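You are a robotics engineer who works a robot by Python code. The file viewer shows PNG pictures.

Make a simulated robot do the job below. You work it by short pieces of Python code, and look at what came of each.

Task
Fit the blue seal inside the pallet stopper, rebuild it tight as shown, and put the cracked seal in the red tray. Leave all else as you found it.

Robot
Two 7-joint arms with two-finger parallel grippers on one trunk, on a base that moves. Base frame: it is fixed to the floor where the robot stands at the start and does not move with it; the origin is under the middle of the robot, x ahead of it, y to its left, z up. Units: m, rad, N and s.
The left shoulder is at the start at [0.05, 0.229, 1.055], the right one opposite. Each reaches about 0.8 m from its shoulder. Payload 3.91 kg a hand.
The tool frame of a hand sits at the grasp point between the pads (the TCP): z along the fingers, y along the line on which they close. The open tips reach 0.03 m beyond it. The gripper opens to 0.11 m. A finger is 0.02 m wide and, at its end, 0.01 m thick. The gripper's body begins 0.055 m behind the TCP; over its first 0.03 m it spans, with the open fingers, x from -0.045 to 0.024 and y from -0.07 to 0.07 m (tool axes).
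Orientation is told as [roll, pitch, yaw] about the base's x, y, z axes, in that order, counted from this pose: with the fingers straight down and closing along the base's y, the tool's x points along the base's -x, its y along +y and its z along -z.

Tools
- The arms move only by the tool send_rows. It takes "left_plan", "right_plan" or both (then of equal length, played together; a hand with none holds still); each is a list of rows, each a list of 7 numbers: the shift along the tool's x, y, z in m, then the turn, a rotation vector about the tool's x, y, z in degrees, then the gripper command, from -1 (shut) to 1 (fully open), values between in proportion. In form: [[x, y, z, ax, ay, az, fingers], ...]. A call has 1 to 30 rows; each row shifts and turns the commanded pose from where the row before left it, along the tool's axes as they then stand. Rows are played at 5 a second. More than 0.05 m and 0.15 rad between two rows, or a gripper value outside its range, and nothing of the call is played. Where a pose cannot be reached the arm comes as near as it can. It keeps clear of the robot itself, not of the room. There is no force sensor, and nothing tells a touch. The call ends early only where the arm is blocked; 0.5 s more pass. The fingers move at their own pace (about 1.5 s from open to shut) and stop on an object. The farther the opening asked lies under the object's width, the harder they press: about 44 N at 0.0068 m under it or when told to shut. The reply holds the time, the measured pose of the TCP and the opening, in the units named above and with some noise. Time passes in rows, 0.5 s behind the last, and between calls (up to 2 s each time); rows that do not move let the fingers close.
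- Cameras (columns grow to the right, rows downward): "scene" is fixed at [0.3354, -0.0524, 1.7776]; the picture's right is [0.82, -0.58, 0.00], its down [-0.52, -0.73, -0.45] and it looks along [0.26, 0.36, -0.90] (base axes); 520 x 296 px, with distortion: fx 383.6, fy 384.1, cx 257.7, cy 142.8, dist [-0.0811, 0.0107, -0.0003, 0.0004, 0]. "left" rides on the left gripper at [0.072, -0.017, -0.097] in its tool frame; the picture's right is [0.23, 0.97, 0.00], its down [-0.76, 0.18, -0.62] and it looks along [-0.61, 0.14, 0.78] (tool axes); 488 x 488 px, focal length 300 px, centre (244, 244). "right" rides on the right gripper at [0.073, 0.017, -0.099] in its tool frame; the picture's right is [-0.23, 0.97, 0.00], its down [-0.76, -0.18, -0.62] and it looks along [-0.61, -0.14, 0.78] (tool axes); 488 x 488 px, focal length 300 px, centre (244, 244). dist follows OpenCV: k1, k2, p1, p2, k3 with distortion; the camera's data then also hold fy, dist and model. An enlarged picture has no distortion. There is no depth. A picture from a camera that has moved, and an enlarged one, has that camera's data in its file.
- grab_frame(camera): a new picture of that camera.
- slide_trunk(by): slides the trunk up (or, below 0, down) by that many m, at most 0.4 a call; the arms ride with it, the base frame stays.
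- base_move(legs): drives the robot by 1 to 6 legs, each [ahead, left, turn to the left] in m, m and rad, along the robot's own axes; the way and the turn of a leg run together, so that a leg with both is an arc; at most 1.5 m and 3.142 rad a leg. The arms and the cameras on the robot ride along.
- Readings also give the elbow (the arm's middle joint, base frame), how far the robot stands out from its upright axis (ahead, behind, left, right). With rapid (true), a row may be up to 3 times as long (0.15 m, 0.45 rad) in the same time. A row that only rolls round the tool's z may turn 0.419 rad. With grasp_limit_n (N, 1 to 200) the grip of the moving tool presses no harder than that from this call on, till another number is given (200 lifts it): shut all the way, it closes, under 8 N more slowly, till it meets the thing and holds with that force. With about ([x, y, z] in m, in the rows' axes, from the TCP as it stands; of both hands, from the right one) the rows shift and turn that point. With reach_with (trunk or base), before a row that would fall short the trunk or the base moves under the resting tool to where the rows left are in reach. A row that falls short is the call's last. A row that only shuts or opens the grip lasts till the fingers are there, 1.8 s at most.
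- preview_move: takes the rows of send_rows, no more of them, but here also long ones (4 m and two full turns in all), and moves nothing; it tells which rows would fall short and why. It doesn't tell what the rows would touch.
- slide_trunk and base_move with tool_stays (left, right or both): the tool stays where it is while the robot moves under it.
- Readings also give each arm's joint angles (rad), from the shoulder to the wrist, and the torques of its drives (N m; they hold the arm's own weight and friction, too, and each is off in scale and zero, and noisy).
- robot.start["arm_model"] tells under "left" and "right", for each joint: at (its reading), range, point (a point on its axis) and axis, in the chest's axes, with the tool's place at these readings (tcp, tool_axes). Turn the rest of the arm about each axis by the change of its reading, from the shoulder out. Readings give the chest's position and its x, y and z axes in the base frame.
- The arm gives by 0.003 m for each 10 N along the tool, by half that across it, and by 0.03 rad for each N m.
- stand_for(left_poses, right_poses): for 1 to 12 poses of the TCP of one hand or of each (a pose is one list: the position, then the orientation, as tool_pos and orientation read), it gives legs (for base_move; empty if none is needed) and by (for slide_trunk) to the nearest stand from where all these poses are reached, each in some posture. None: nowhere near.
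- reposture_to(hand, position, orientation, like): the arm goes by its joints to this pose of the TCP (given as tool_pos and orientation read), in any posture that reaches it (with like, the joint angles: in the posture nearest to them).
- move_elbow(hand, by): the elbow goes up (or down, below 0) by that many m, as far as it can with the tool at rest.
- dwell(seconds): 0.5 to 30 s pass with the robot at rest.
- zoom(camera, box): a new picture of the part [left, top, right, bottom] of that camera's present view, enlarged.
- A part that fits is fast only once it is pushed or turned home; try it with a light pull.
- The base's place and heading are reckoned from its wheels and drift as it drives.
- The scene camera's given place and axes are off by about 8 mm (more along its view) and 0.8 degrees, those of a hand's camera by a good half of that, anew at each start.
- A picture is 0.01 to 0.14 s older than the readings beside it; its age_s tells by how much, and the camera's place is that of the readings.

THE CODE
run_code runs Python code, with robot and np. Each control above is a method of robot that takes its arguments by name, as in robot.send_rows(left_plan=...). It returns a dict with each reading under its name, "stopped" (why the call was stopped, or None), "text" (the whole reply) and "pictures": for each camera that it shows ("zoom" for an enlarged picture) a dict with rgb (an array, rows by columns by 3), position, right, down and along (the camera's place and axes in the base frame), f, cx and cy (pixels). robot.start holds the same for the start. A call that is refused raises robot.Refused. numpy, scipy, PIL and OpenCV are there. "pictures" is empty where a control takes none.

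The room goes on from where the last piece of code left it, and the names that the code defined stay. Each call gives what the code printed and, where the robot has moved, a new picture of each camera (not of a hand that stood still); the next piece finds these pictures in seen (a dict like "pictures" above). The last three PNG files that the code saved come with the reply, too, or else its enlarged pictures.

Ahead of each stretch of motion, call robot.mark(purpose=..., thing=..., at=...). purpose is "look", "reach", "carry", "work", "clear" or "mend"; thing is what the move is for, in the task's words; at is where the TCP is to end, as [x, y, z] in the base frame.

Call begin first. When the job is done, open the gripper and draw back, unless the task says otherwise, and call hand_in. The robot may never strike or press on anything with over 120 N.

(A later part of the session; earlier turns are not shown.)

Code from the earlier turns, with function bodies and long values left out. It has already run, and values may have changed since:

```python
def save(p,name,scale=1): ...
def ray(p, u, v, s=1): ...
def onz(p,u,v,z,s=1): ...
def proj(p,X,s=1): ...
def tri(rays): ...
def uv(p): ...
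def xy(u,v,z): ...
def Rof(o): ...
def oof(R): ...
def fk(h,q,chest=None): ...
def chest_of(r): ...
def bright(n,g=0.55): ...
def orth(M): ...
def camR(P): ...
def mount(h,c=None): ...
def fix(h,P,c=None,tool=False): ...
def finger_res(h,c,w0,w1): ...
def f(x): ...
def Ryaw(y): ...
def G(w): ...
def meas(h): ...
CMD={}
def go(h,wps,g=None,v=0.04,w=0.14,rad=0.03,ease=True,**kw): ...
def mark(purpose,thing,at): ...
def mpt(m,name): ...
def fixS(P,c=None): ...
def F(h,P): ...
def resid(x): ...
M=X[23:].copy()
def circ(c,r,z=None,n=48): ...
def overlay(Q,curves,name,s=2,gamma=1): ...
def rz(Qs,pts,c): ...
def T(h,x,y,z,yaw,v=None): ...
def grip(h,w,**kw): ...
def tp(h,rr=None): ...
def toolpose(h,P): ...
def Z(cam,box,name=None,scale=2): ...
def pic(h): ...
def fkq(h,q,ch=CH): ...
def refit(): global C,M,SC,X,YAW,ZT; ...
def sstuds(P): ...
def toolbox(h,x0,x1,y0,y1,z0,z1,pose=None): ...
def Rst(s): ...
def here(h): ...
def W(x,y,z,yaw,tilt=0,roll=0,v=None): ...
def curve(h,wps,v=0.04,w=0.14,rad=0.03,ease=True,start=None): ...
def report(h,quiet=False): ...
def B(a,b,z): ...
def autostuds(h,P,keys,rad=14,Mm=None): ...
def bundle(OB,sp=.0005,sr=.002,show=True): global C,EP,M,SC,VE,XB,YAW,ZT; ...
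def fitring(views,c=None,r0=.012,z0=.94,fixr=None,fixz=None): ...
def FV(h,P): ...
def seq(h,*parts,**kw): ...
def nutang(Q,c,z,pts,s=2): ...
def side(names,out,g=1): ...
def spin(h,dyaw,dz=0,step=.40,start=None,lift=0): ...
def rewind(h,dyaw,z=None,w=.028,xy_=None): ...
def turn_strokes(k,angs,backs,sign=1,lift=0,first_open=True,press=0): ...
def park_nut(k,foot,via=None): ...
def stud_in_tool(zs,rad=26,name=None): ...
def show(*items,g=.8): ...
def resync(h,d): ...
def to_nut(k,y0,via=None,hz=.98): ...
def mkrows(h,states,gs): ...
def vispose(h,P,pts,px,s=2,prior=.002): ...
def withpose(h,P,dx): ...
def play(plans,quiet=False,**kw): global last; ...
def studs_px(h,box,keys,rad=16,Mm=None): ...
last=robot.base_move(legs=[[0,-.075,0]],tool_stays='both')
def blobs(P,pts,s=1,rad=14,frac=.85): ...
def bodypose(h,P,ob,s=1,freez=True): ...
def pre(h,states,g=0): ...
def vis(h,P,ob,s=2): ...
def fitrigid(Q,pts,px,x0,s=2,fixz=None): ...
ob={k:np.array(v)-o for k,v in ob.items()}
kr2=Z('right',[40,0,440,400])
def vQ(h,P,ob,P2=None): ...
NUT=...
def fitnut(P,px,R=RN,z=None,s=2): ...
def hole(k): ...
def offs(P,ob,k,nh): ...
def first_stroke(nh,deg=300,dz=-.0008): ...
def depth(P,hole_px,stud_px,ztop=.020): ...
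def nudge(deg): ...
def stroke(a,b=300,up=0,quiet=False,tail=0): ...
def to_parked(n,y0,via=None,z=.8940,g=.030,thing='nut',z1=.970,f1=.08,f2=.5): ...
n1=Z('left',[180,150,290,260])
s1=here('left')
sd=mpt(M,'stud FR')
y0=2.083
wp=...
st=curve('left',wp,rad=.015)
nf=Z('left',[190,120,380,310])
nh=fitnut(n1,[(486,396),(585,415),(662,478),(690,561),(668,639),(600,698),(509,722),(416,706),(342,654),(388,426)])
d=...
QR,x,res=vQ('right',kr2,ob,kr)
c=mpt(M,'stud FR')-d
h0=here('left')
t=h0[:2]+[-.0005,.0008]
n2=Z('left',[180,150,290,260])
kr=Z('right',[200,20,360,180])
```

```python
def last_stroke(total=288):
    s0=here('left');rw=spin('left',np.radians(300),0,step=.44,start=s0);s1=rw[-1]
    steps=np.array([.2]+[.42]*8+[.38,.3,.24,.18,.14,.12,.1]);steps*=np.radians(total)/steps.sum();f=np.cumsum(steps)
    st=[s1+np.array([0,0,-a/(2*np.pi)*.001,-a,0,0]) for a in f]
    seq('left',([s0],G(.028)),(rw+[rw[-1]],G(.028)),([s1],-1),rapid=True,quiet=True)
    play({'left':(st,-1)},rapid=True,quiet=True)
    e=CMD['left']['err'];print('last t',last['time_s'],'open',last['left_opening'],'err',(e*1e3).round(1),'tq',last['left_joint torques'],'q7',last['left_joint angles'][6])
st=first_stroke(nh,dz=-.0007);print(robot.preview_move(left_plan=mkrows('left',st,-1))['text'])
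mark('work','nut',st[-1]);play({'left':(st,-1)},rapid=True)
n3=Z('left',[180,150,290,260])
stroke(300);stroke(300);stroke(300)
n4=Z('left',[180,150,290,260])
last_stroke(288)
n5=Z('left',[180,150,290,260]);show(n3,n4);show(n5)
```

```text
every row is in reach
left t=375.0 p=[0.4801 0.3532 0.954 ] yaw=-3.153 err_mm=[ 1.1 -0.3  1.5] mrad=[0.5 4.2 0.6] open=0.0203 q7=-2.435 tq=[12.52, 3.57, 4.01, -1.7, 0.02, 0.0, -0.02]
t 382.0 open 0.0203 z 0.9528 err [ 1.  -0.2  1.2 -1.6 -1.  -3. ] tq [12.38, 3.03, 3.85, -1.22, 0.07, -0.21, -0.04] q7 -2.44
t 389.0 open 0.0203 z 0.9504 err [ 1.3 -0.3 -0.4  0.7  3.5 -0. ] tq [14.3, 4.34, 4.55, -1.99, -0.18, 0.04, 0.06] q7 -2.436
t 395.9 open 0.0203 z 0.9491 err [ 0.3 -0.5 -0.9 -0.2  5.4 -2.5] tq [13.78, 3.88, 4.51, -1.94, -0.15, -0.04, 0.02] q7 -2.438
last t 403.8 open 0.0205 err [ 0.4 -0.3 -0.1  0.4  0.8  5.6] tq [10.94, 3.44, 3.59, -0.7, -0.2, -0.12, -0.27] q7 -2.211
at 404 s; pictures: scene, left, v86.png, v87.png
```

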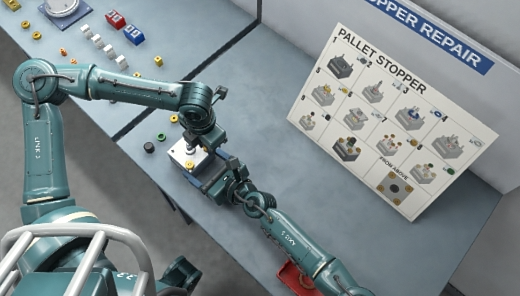

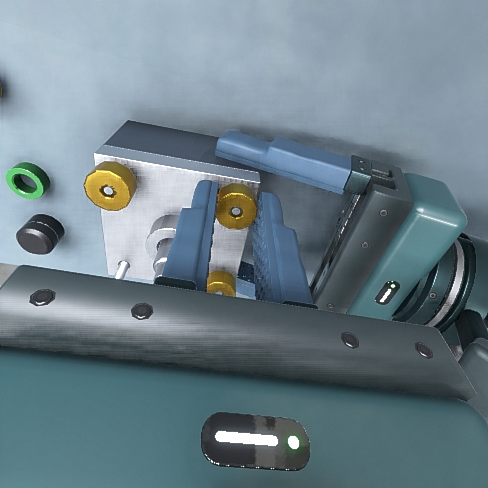

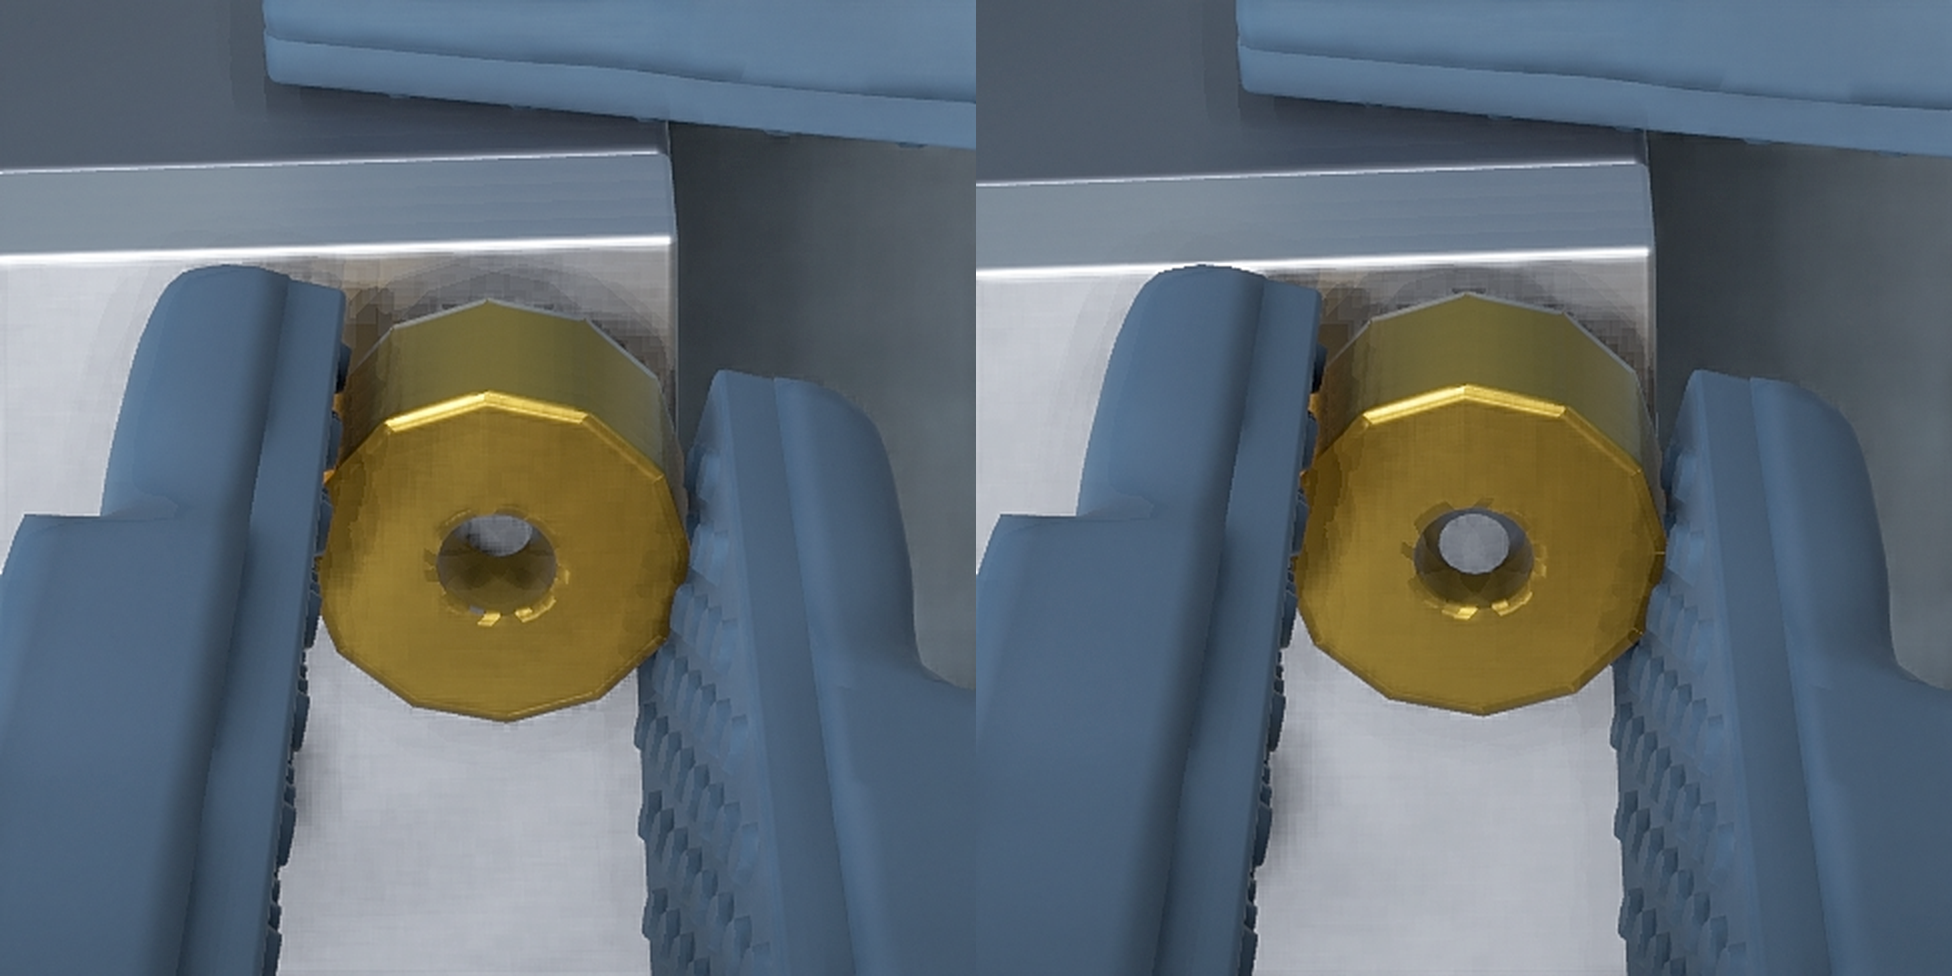

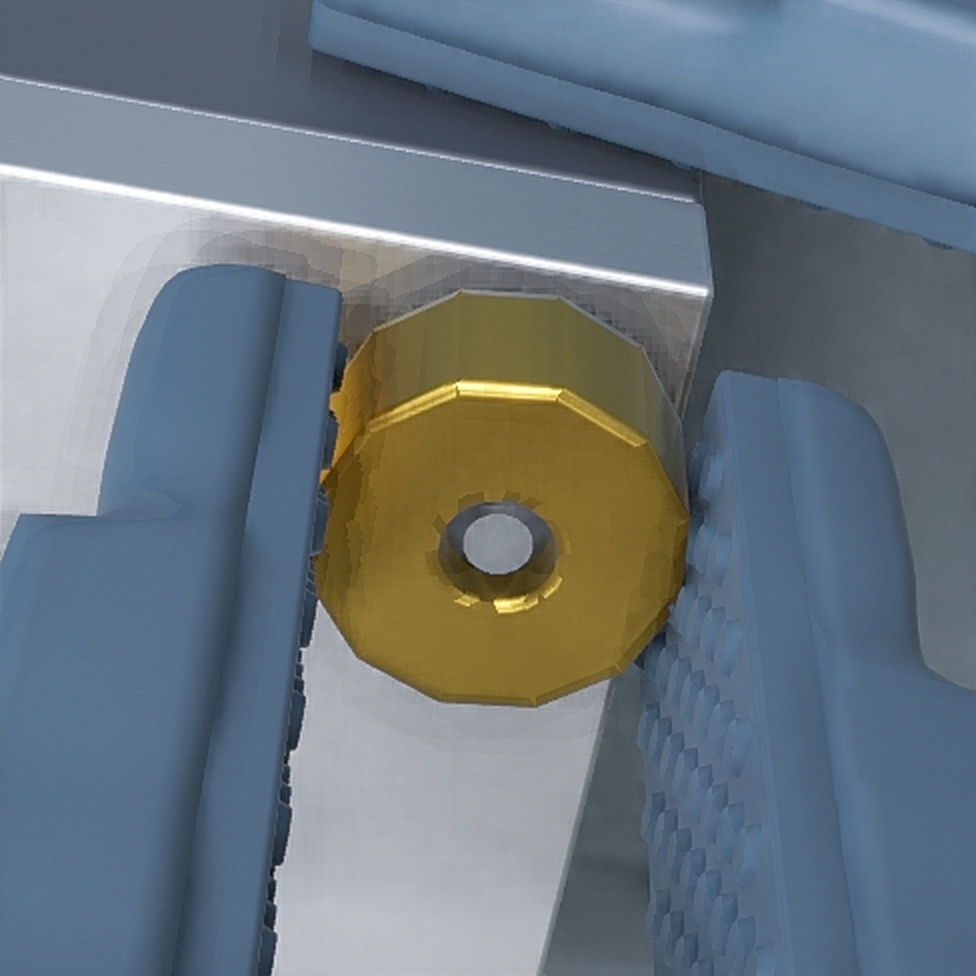

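```python
to_parked(NUT['NL']+[0,.0012],1.559,via=B(.058,.025,.985),z1=.97,f2=.42)
n1=Z('left',[180,150,290,260]);show(n1)
```

```text
[[0.479, 0.354, 0.956, -2.87], [0.481, 0.362, 0.969, -2.537], [0.484, 0.376, 0.973, -2.132], [0.487, 0.39, 0.977, -1.728], [0.49, 0.404, 0.982, -1.324], [0.49, 0.419, 0.984, -0.919], [0.484, 0.436, 0.98, -0.515], [0.478, 0.452, 0.977, -0.111], [0.472, 0.469, 0.973, 0.294], [0.467, 0.485, 0.969, 0.698], [0.461, 0.501, 0.965, 1.102], [0.459, 0.506, 0.939, 1.386], [0.459, 0.506, 0.913, 1.547], [0.459, 0.506, 0.9, 1.559], [0.459, 0.506, 0.894, 1.559]]
every row is in reach
left t=408.3 p=[0.4584 0.5047 0.8925] yaw=1.559 err_mm=[-0.8 -1.  -1.5] mrad=[-4.2  1.6 -3.4] open=0.0298 q7=1.74 tq=[11.59, 10.13, 3.12, -2.19, 0.1, -0.07, -0.02]
at 408 s; pictures: scene, left, v88.png
```

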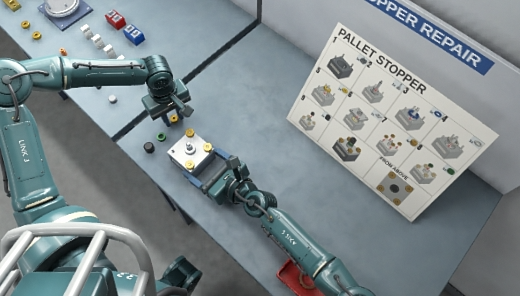

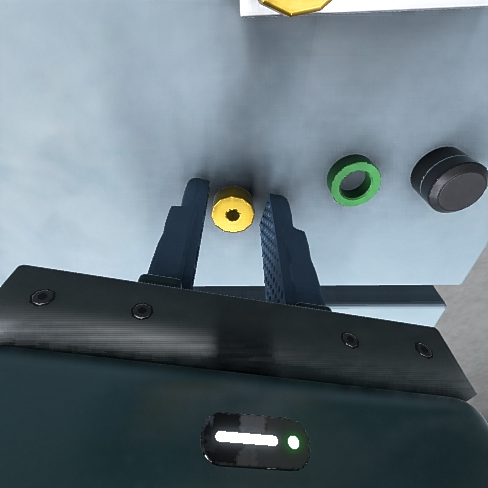

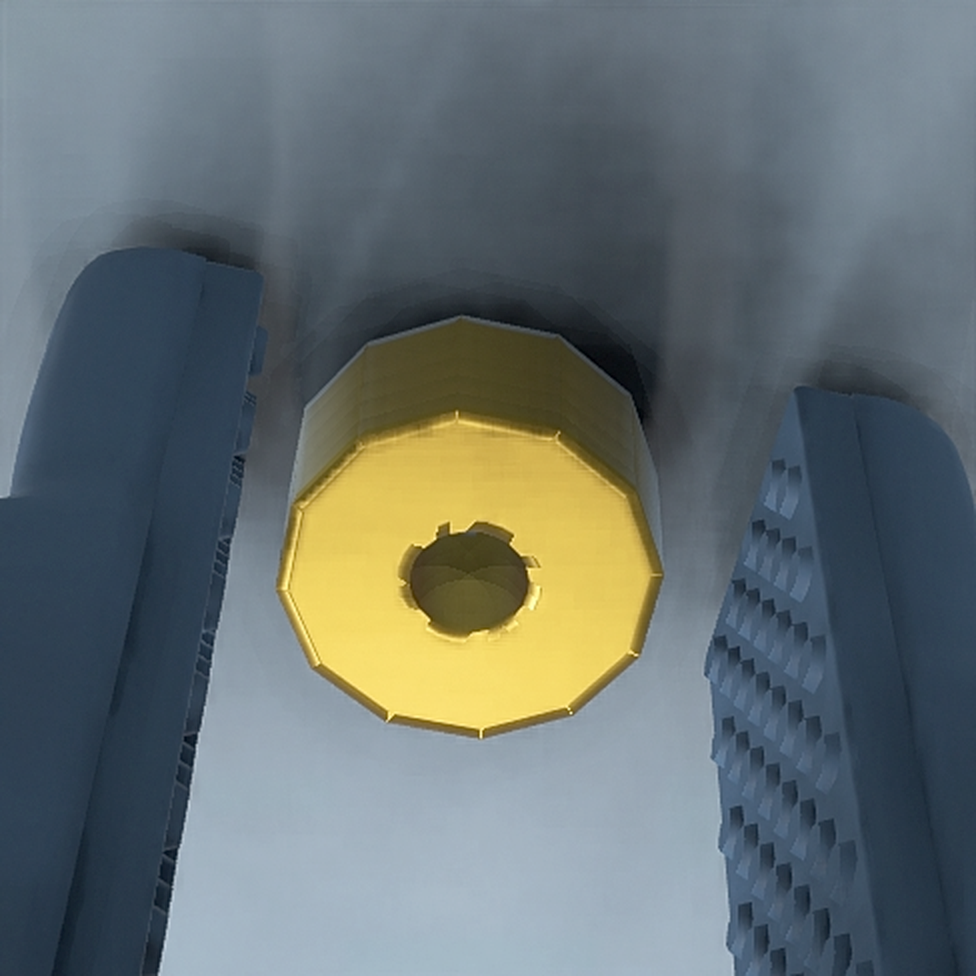

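```python
fitnut(n1,[(457,411),(558,431),(637,491),(663,575),(639,654),(573,713),(481,739),(387,722),(316,668),(277,589),(296,507),(359,441)])
gq=Z('left',[308,90,488,270])
grip('left',0)
n1=Z('left',[180,150,290,260])
s1=here('left');sd=mpt(M,'stud NL');y0=2.083
wp=[W(*s1[:2],.935,s1[3],v=.028),W(*B(.012,.079,.977),s1[3]+.28,v=.04),W(*sd[:2],.977,y0,v=.03),W(*sd[:2],.9685,y0,v=.008)]
st=curve('left',wp,rad=.015);print(np.array(st)[:,:4].round(4).tolist());print(robot.preview_move(left_plan=mkrows('left',st,-1))['text'])
mark('carry','nut',[*sd[:2],.953]);play({'left':(st,-1)})
nf=Z('left',[80,20,330,270]);kr=Z('right',[80,0,200,120]);show(n1,nf);show(kr,gq)
```

```text
nut in hand mm [-0.35 -1.32 18.33] ang 14.4 rms 1.2
left t=408.9 p=[0.4587 0.5051 0.8936] yaw=1.559 err_mm=[-0.5 -0.6 -0.4] mrad=[-4.5  0.8 -3. ] open=0.0204 q7=1.738 tq=[11.36, 8.93, 3.12, -2.11, 0.0, -0.01, 0.03]
[[0.4592, 0.5057, 0.9065, 1.559], [0.458, 0.5033, 0.9327, 1.5722], [0.4477, 0.4823, 0.9543, 1.6876], [0.4363, 0.4592, 0.9724, 1.8131], [0.4237, 0.4344, 0.977, 1.9253], [0.4115, 0.4105, 0.977, 2.0271], [0.4047, 0.3973, 0.9721, 2.083], [0.4047, 0.3973, 0.9685, 2.083]]
every row is in reach
left t=411.0 p=[0.4049 0.3955 0.9695] yaw=2.083 err_mm=[ 0.2 -1.8  1. ] mrad=[-1.1  6.6 -2.5] open=0.0204 q7=2.552 tq=[8.5, 7.07, 2.79, -2.19, -0.11, 0.08, -0.01]
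at 411 s; pictures: scene, left, v89.png, v90.png
```

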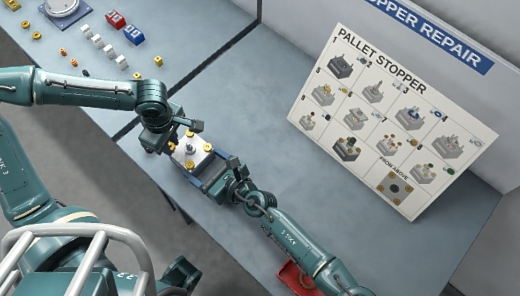

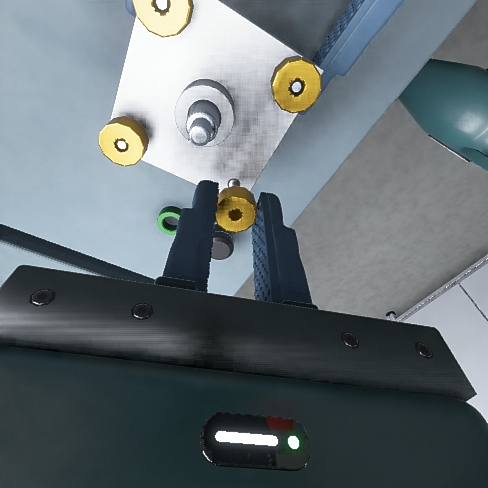

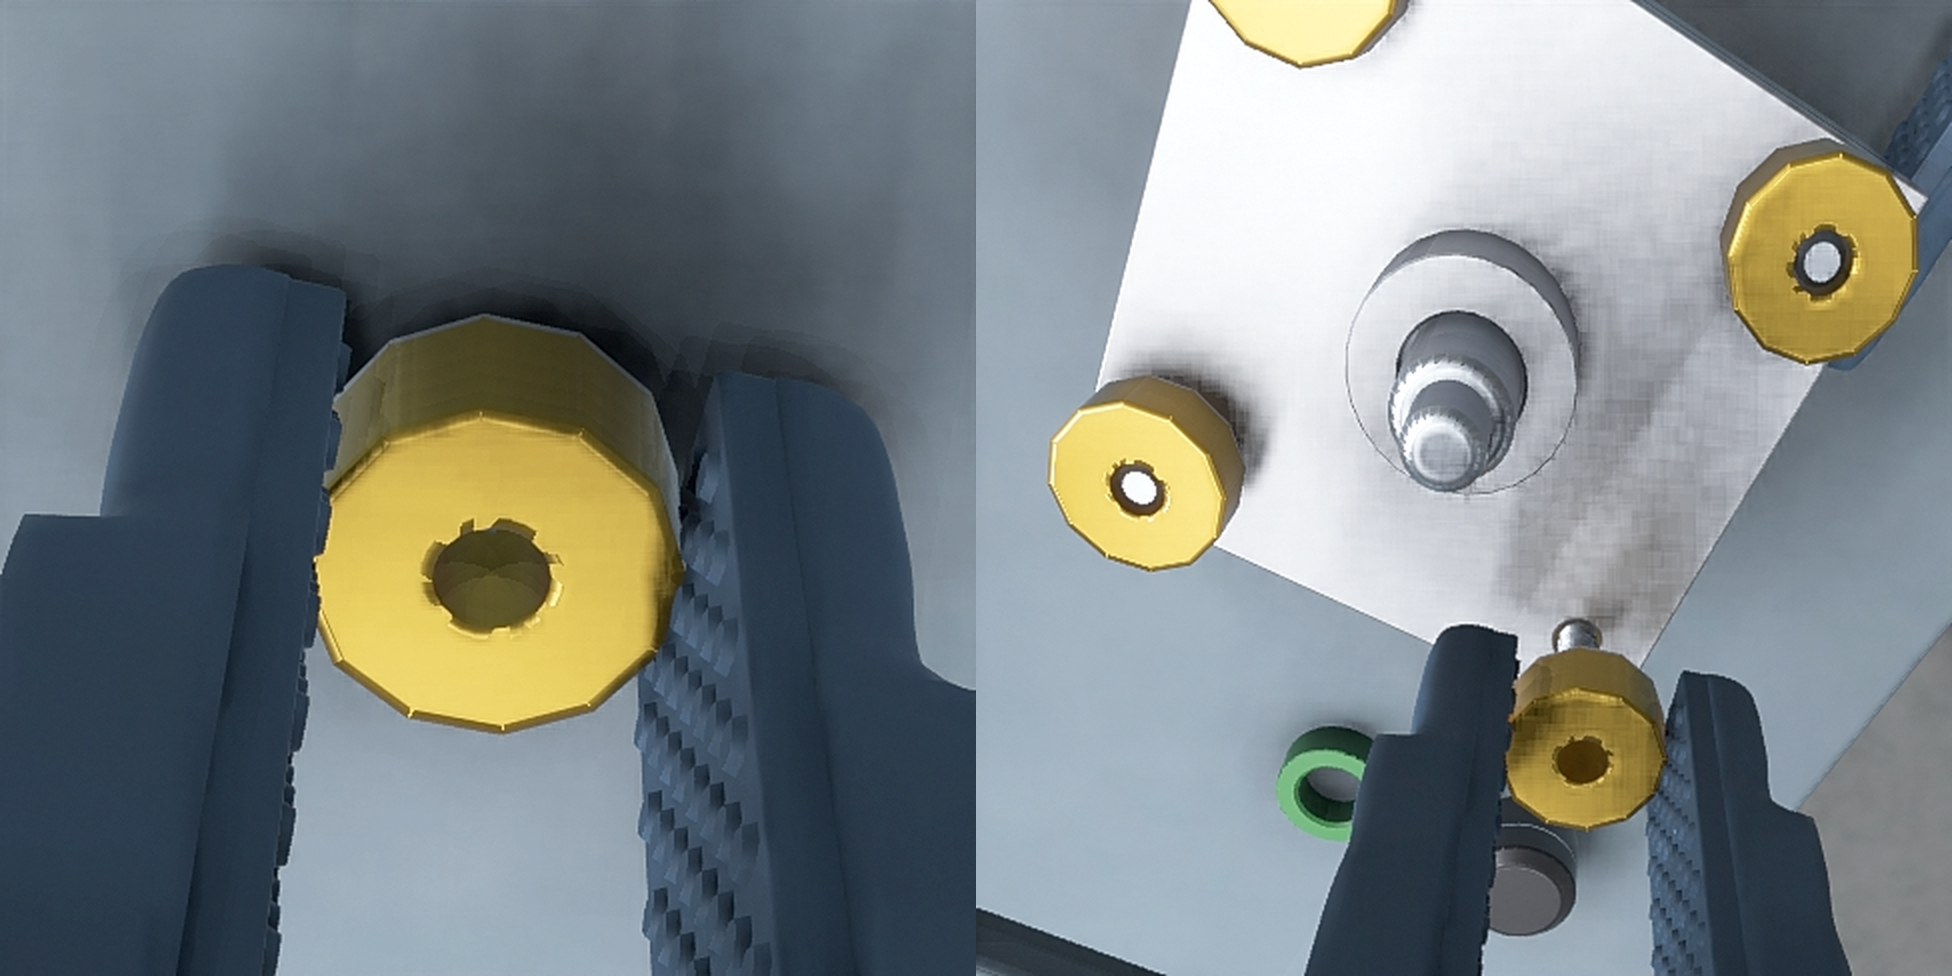

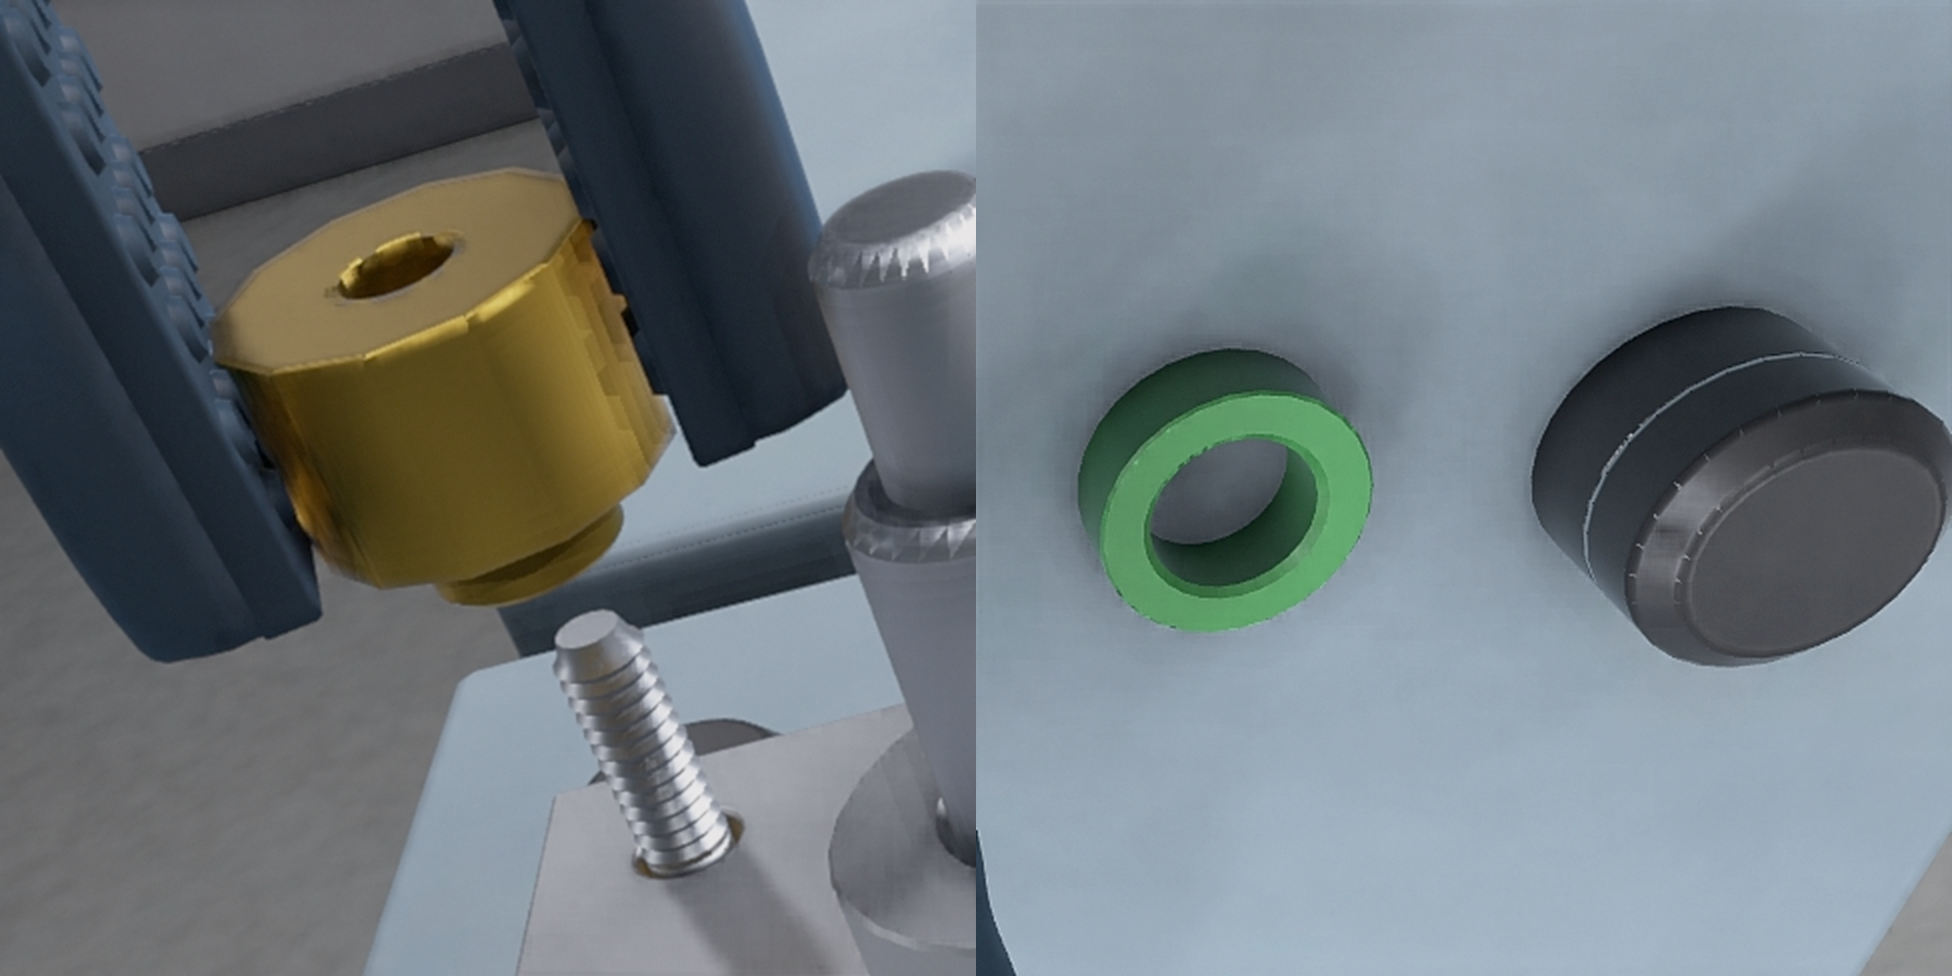

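```python
nh=fitnut(n1,[(481,411),(580,430),(657,491),(683,573),(662,652),(594,709),(502,733),(409,716),(336,664),(384,440)])
d=offs(nf,{'stud NR':(847,262),'stud FL':(161,487),'cover NR':(949,201),hole('NL'):(601,639)},'NL',nh)
QR,x,res=vQ('right',kr2,ob,kr)
c=mpt(M,'stud NL')-d
overlay(QR,[circ(c+[0,0,.004],.0105),circ(c,.006),[mpt(M,'stud NL')],circ(c+[0,0,.015],.0105),circ(c+[0,0,.015],.0032,n=16),circ(hole('NL'),.0036,n=16)],'o4.png')
```

```text
nut in hand mm [-0.73 -0.01 19.61] ang 14.5 rms 0.9
pose corr [ 0.  -0.6  0.7 -0.6  0.1  3.5] res [-0.9  1.3  0.8 -0.3  0.9 -1.8 -0.7  0.9]
tcp [0.4049 0.395  0.9703] cmd [0.4047 0.3973 0.9685] foot [0.4043 0.3956 0.9357] stud-foot mm [ 0.38  1.79 -5.95]
at 411 s; pictures: o4.png
```

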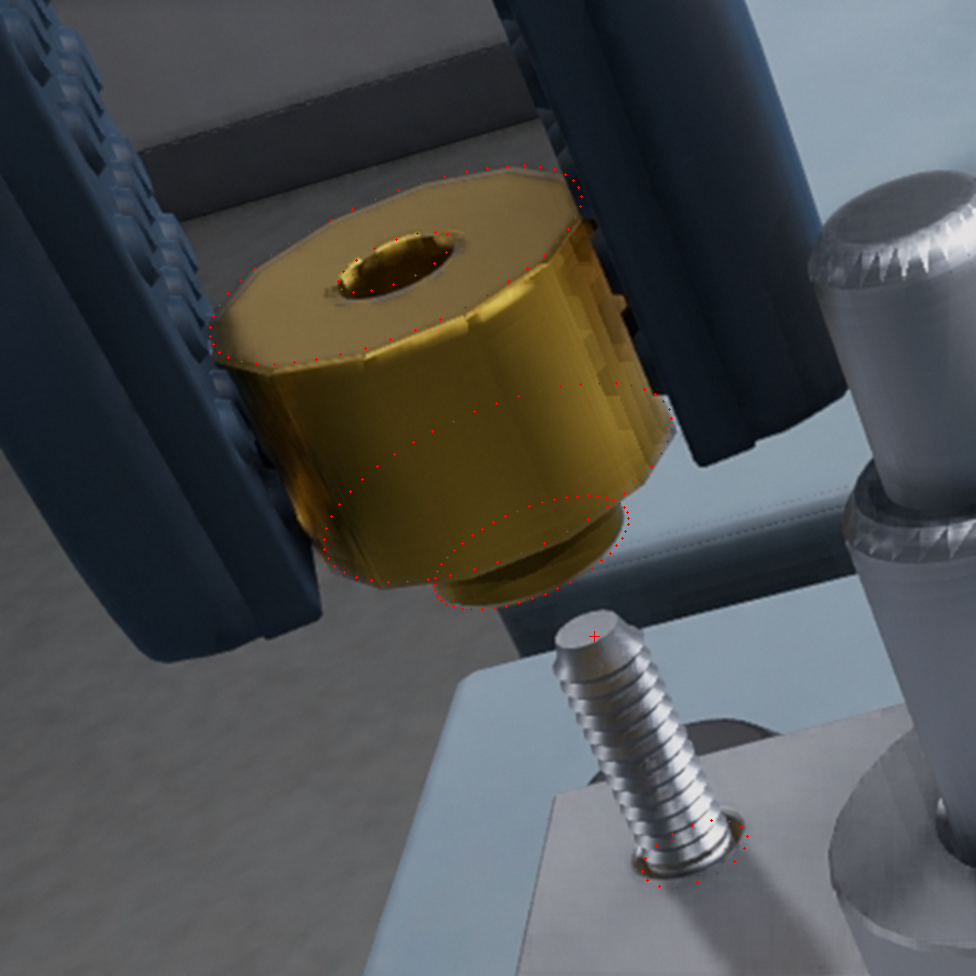

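```python
h0=here('left');t=h0[:2]+[.0001,.0013]
go('left',[W(*t,.9650,h0[3],v=.003),W(*t,.9518,h0[3],v=.004)],rad=.0005)
n2=Z('left',[180,150,290,260]);kr=Z('right',[80,0,200,120]);show(n2,kr)
```

```text
left t=412.4 p=[0.4055 0.3976 0.9543] yaw=2.083 err_mm=[ 0.7 -1.1  2.5] mrad=[-1.9  5.6 -4.9] open=0.0204 q7=2.559 tq=[8.79, 6.8, 1.45, -2.35, -1.17, -0.35, 0.04]
at 412 s; pictures: scene, left, v91.png
```

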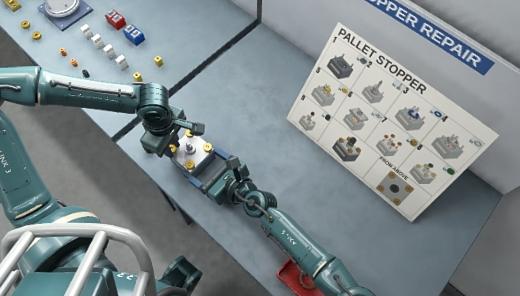

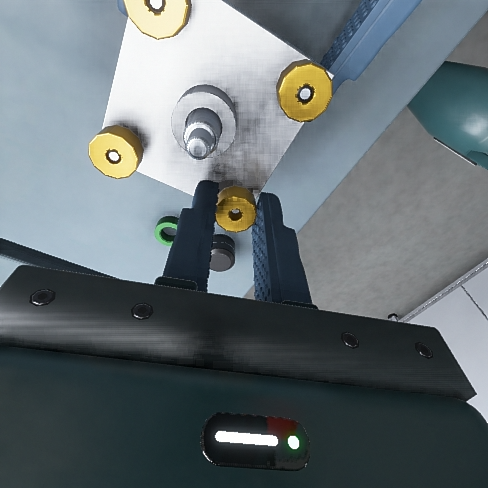

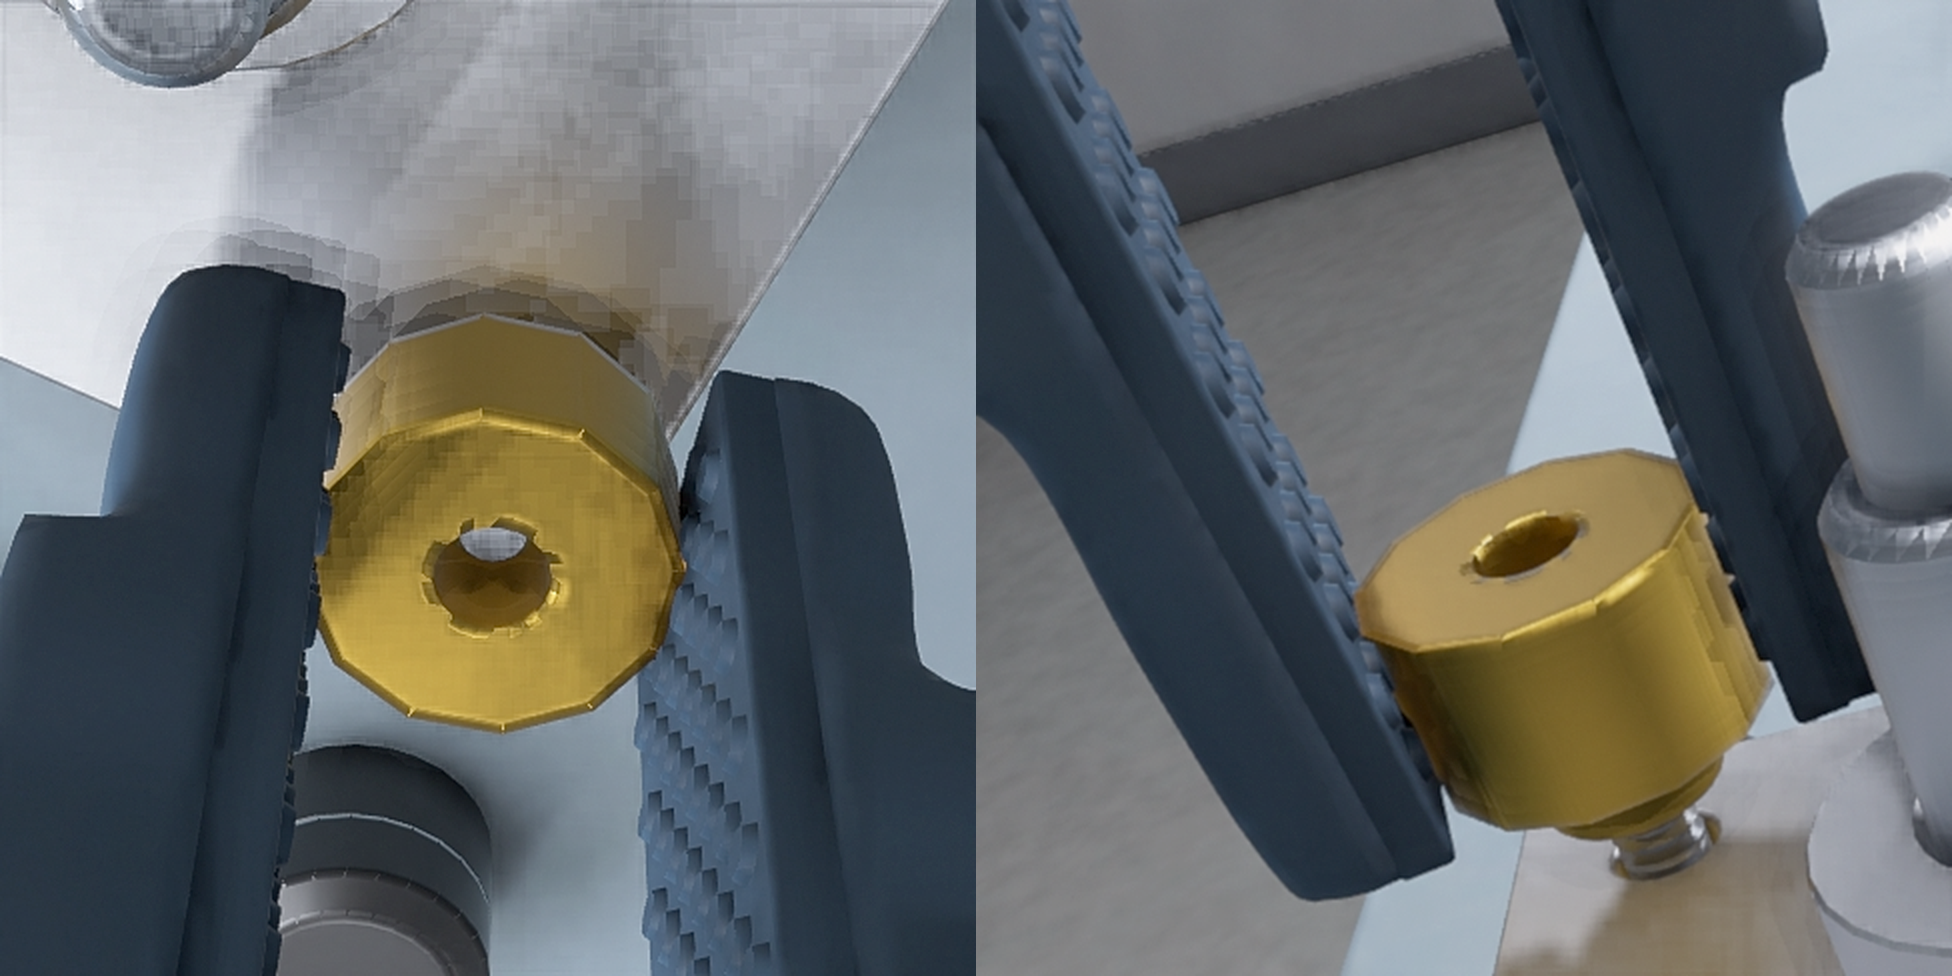

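```python
st=spin('left',-np.radians(300),-.0003,step=.44);dd=mpt(M,'stud NL')[:2]+[-.0001,.0006]-here('left')[:2]
for i,s in enumerate(st): s[:2]+=dd*(i+1)/len(st)
print(robot.preview_move(left_plan=mkrows('left',st,-1))['text'])
mark('work','nut',st[-1]);play({'left':(st,-1)},rapid=True)
n3=Z('left',[180,150,290,260])
stroke(300,up=.0006);stroke(300);stroke(300)
n4=Z('left',[180,150,290,260])
last_stroke(288)
n5=Z('left',[180,150,290,260]);kr=Z('right',[40,0,440,400]);show(n3,n4);show(n5,kr)
```

```text
every row is in reach
left t=415.4 p=[0.4055 0.3976 0.9528] yaw=-3.153 err_mm=[ 0.9 -0.3  1.3] mrad=[-2.2 -7.6  2.4] open=0.0204 q7=-2.459 tq=[7.2, 7.22, 2.62, 0.07, 0.18, -0.44, 0.05]
t 422.0 open 0.0204 z 0.9512 err [ 0.4  0.4 -0.  -2.6 -1.1  0.7] tq [10.2, 6.07, 3.28, -1.07, -0.04, -0.56, -0.04] q7 -2.461
!! chest/FK [0.1062, 0.0505, 1.0576] [0.4061, 0.3966, 0.9511]
t 428.9 open 0.0204 z 0.9496 err [ 0.6 -0.3 -0.8 -2.5 -1.1 -5.5] tq [9.25, 6.55, 3.42, -1.4, -0.31, -0.03, -0.01] q7 -2.466
t 436.0 open 0.0204 z 0.9491 err [ 0.4 -0.1 -0.5 -0.2  1.  -5.6] tq [9.48, 6.45, 3.72, -1.49, -0.16, -0.01, 0.05] q7 -2.463
last t 443.5 open 0.0209 err [ 1.2  0.5  0.9 -2.5  1.7 12.2] tq [9.28, 6.88, 3.92, -0.98, -0.18, -0.16, -0.26] q7 -2.243
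at 443 s; pictures: scene, left, v92.png, v93.png
```

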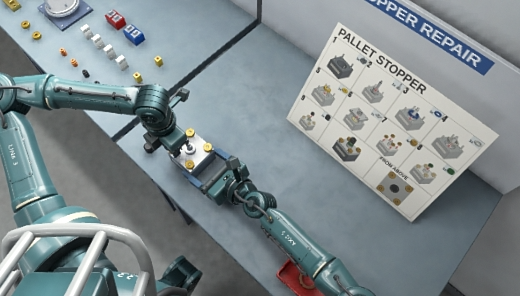

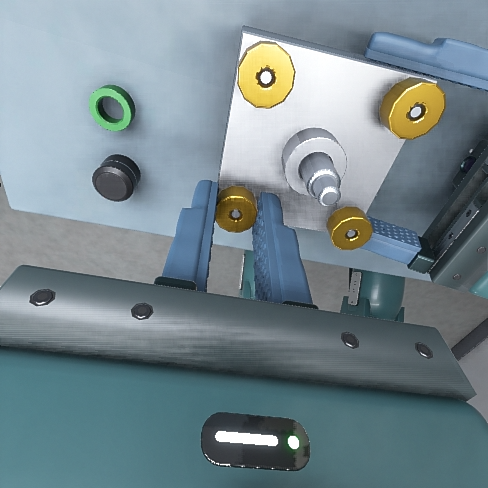

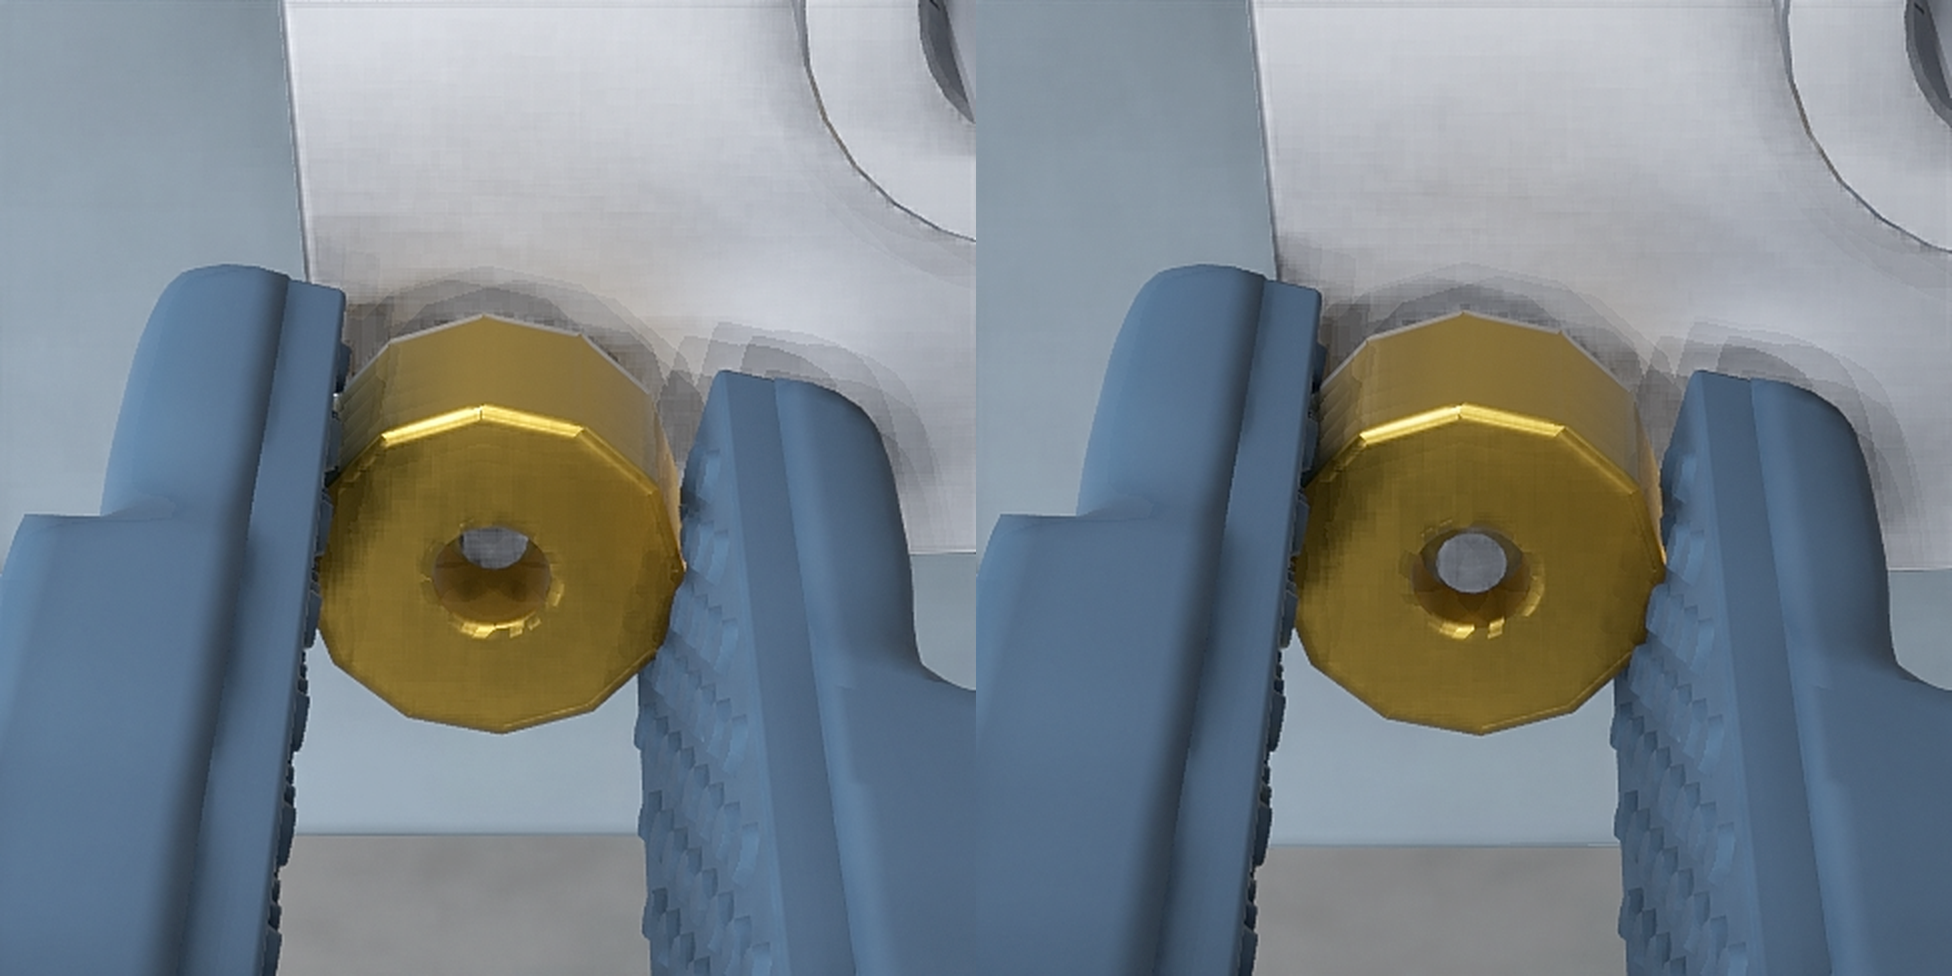

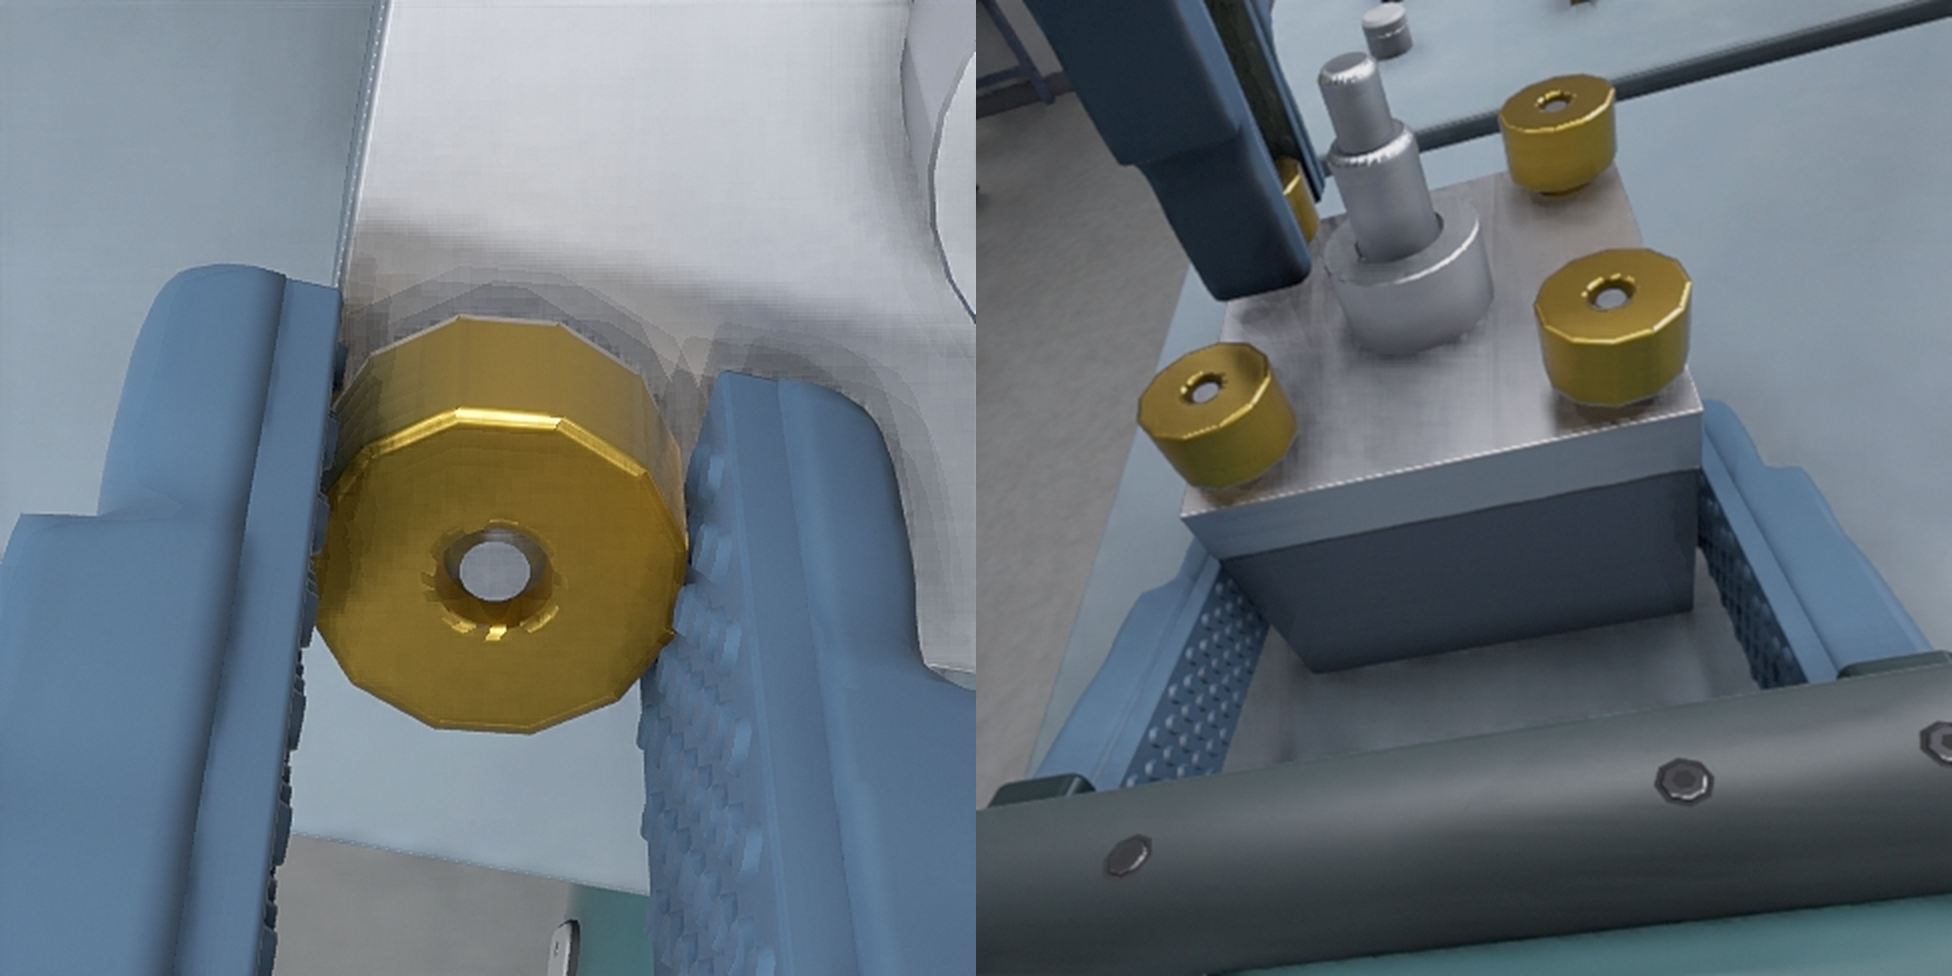

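```python
g1=Z('left',[60,70,200,210]);g2=Z('left',[220,20,460,260]);show(g1,g2)
sb3=Z('scene',[280,20,510,230]);show(sb3)
```

```text
at 443 s; pictures: v94.png, v95.png
```

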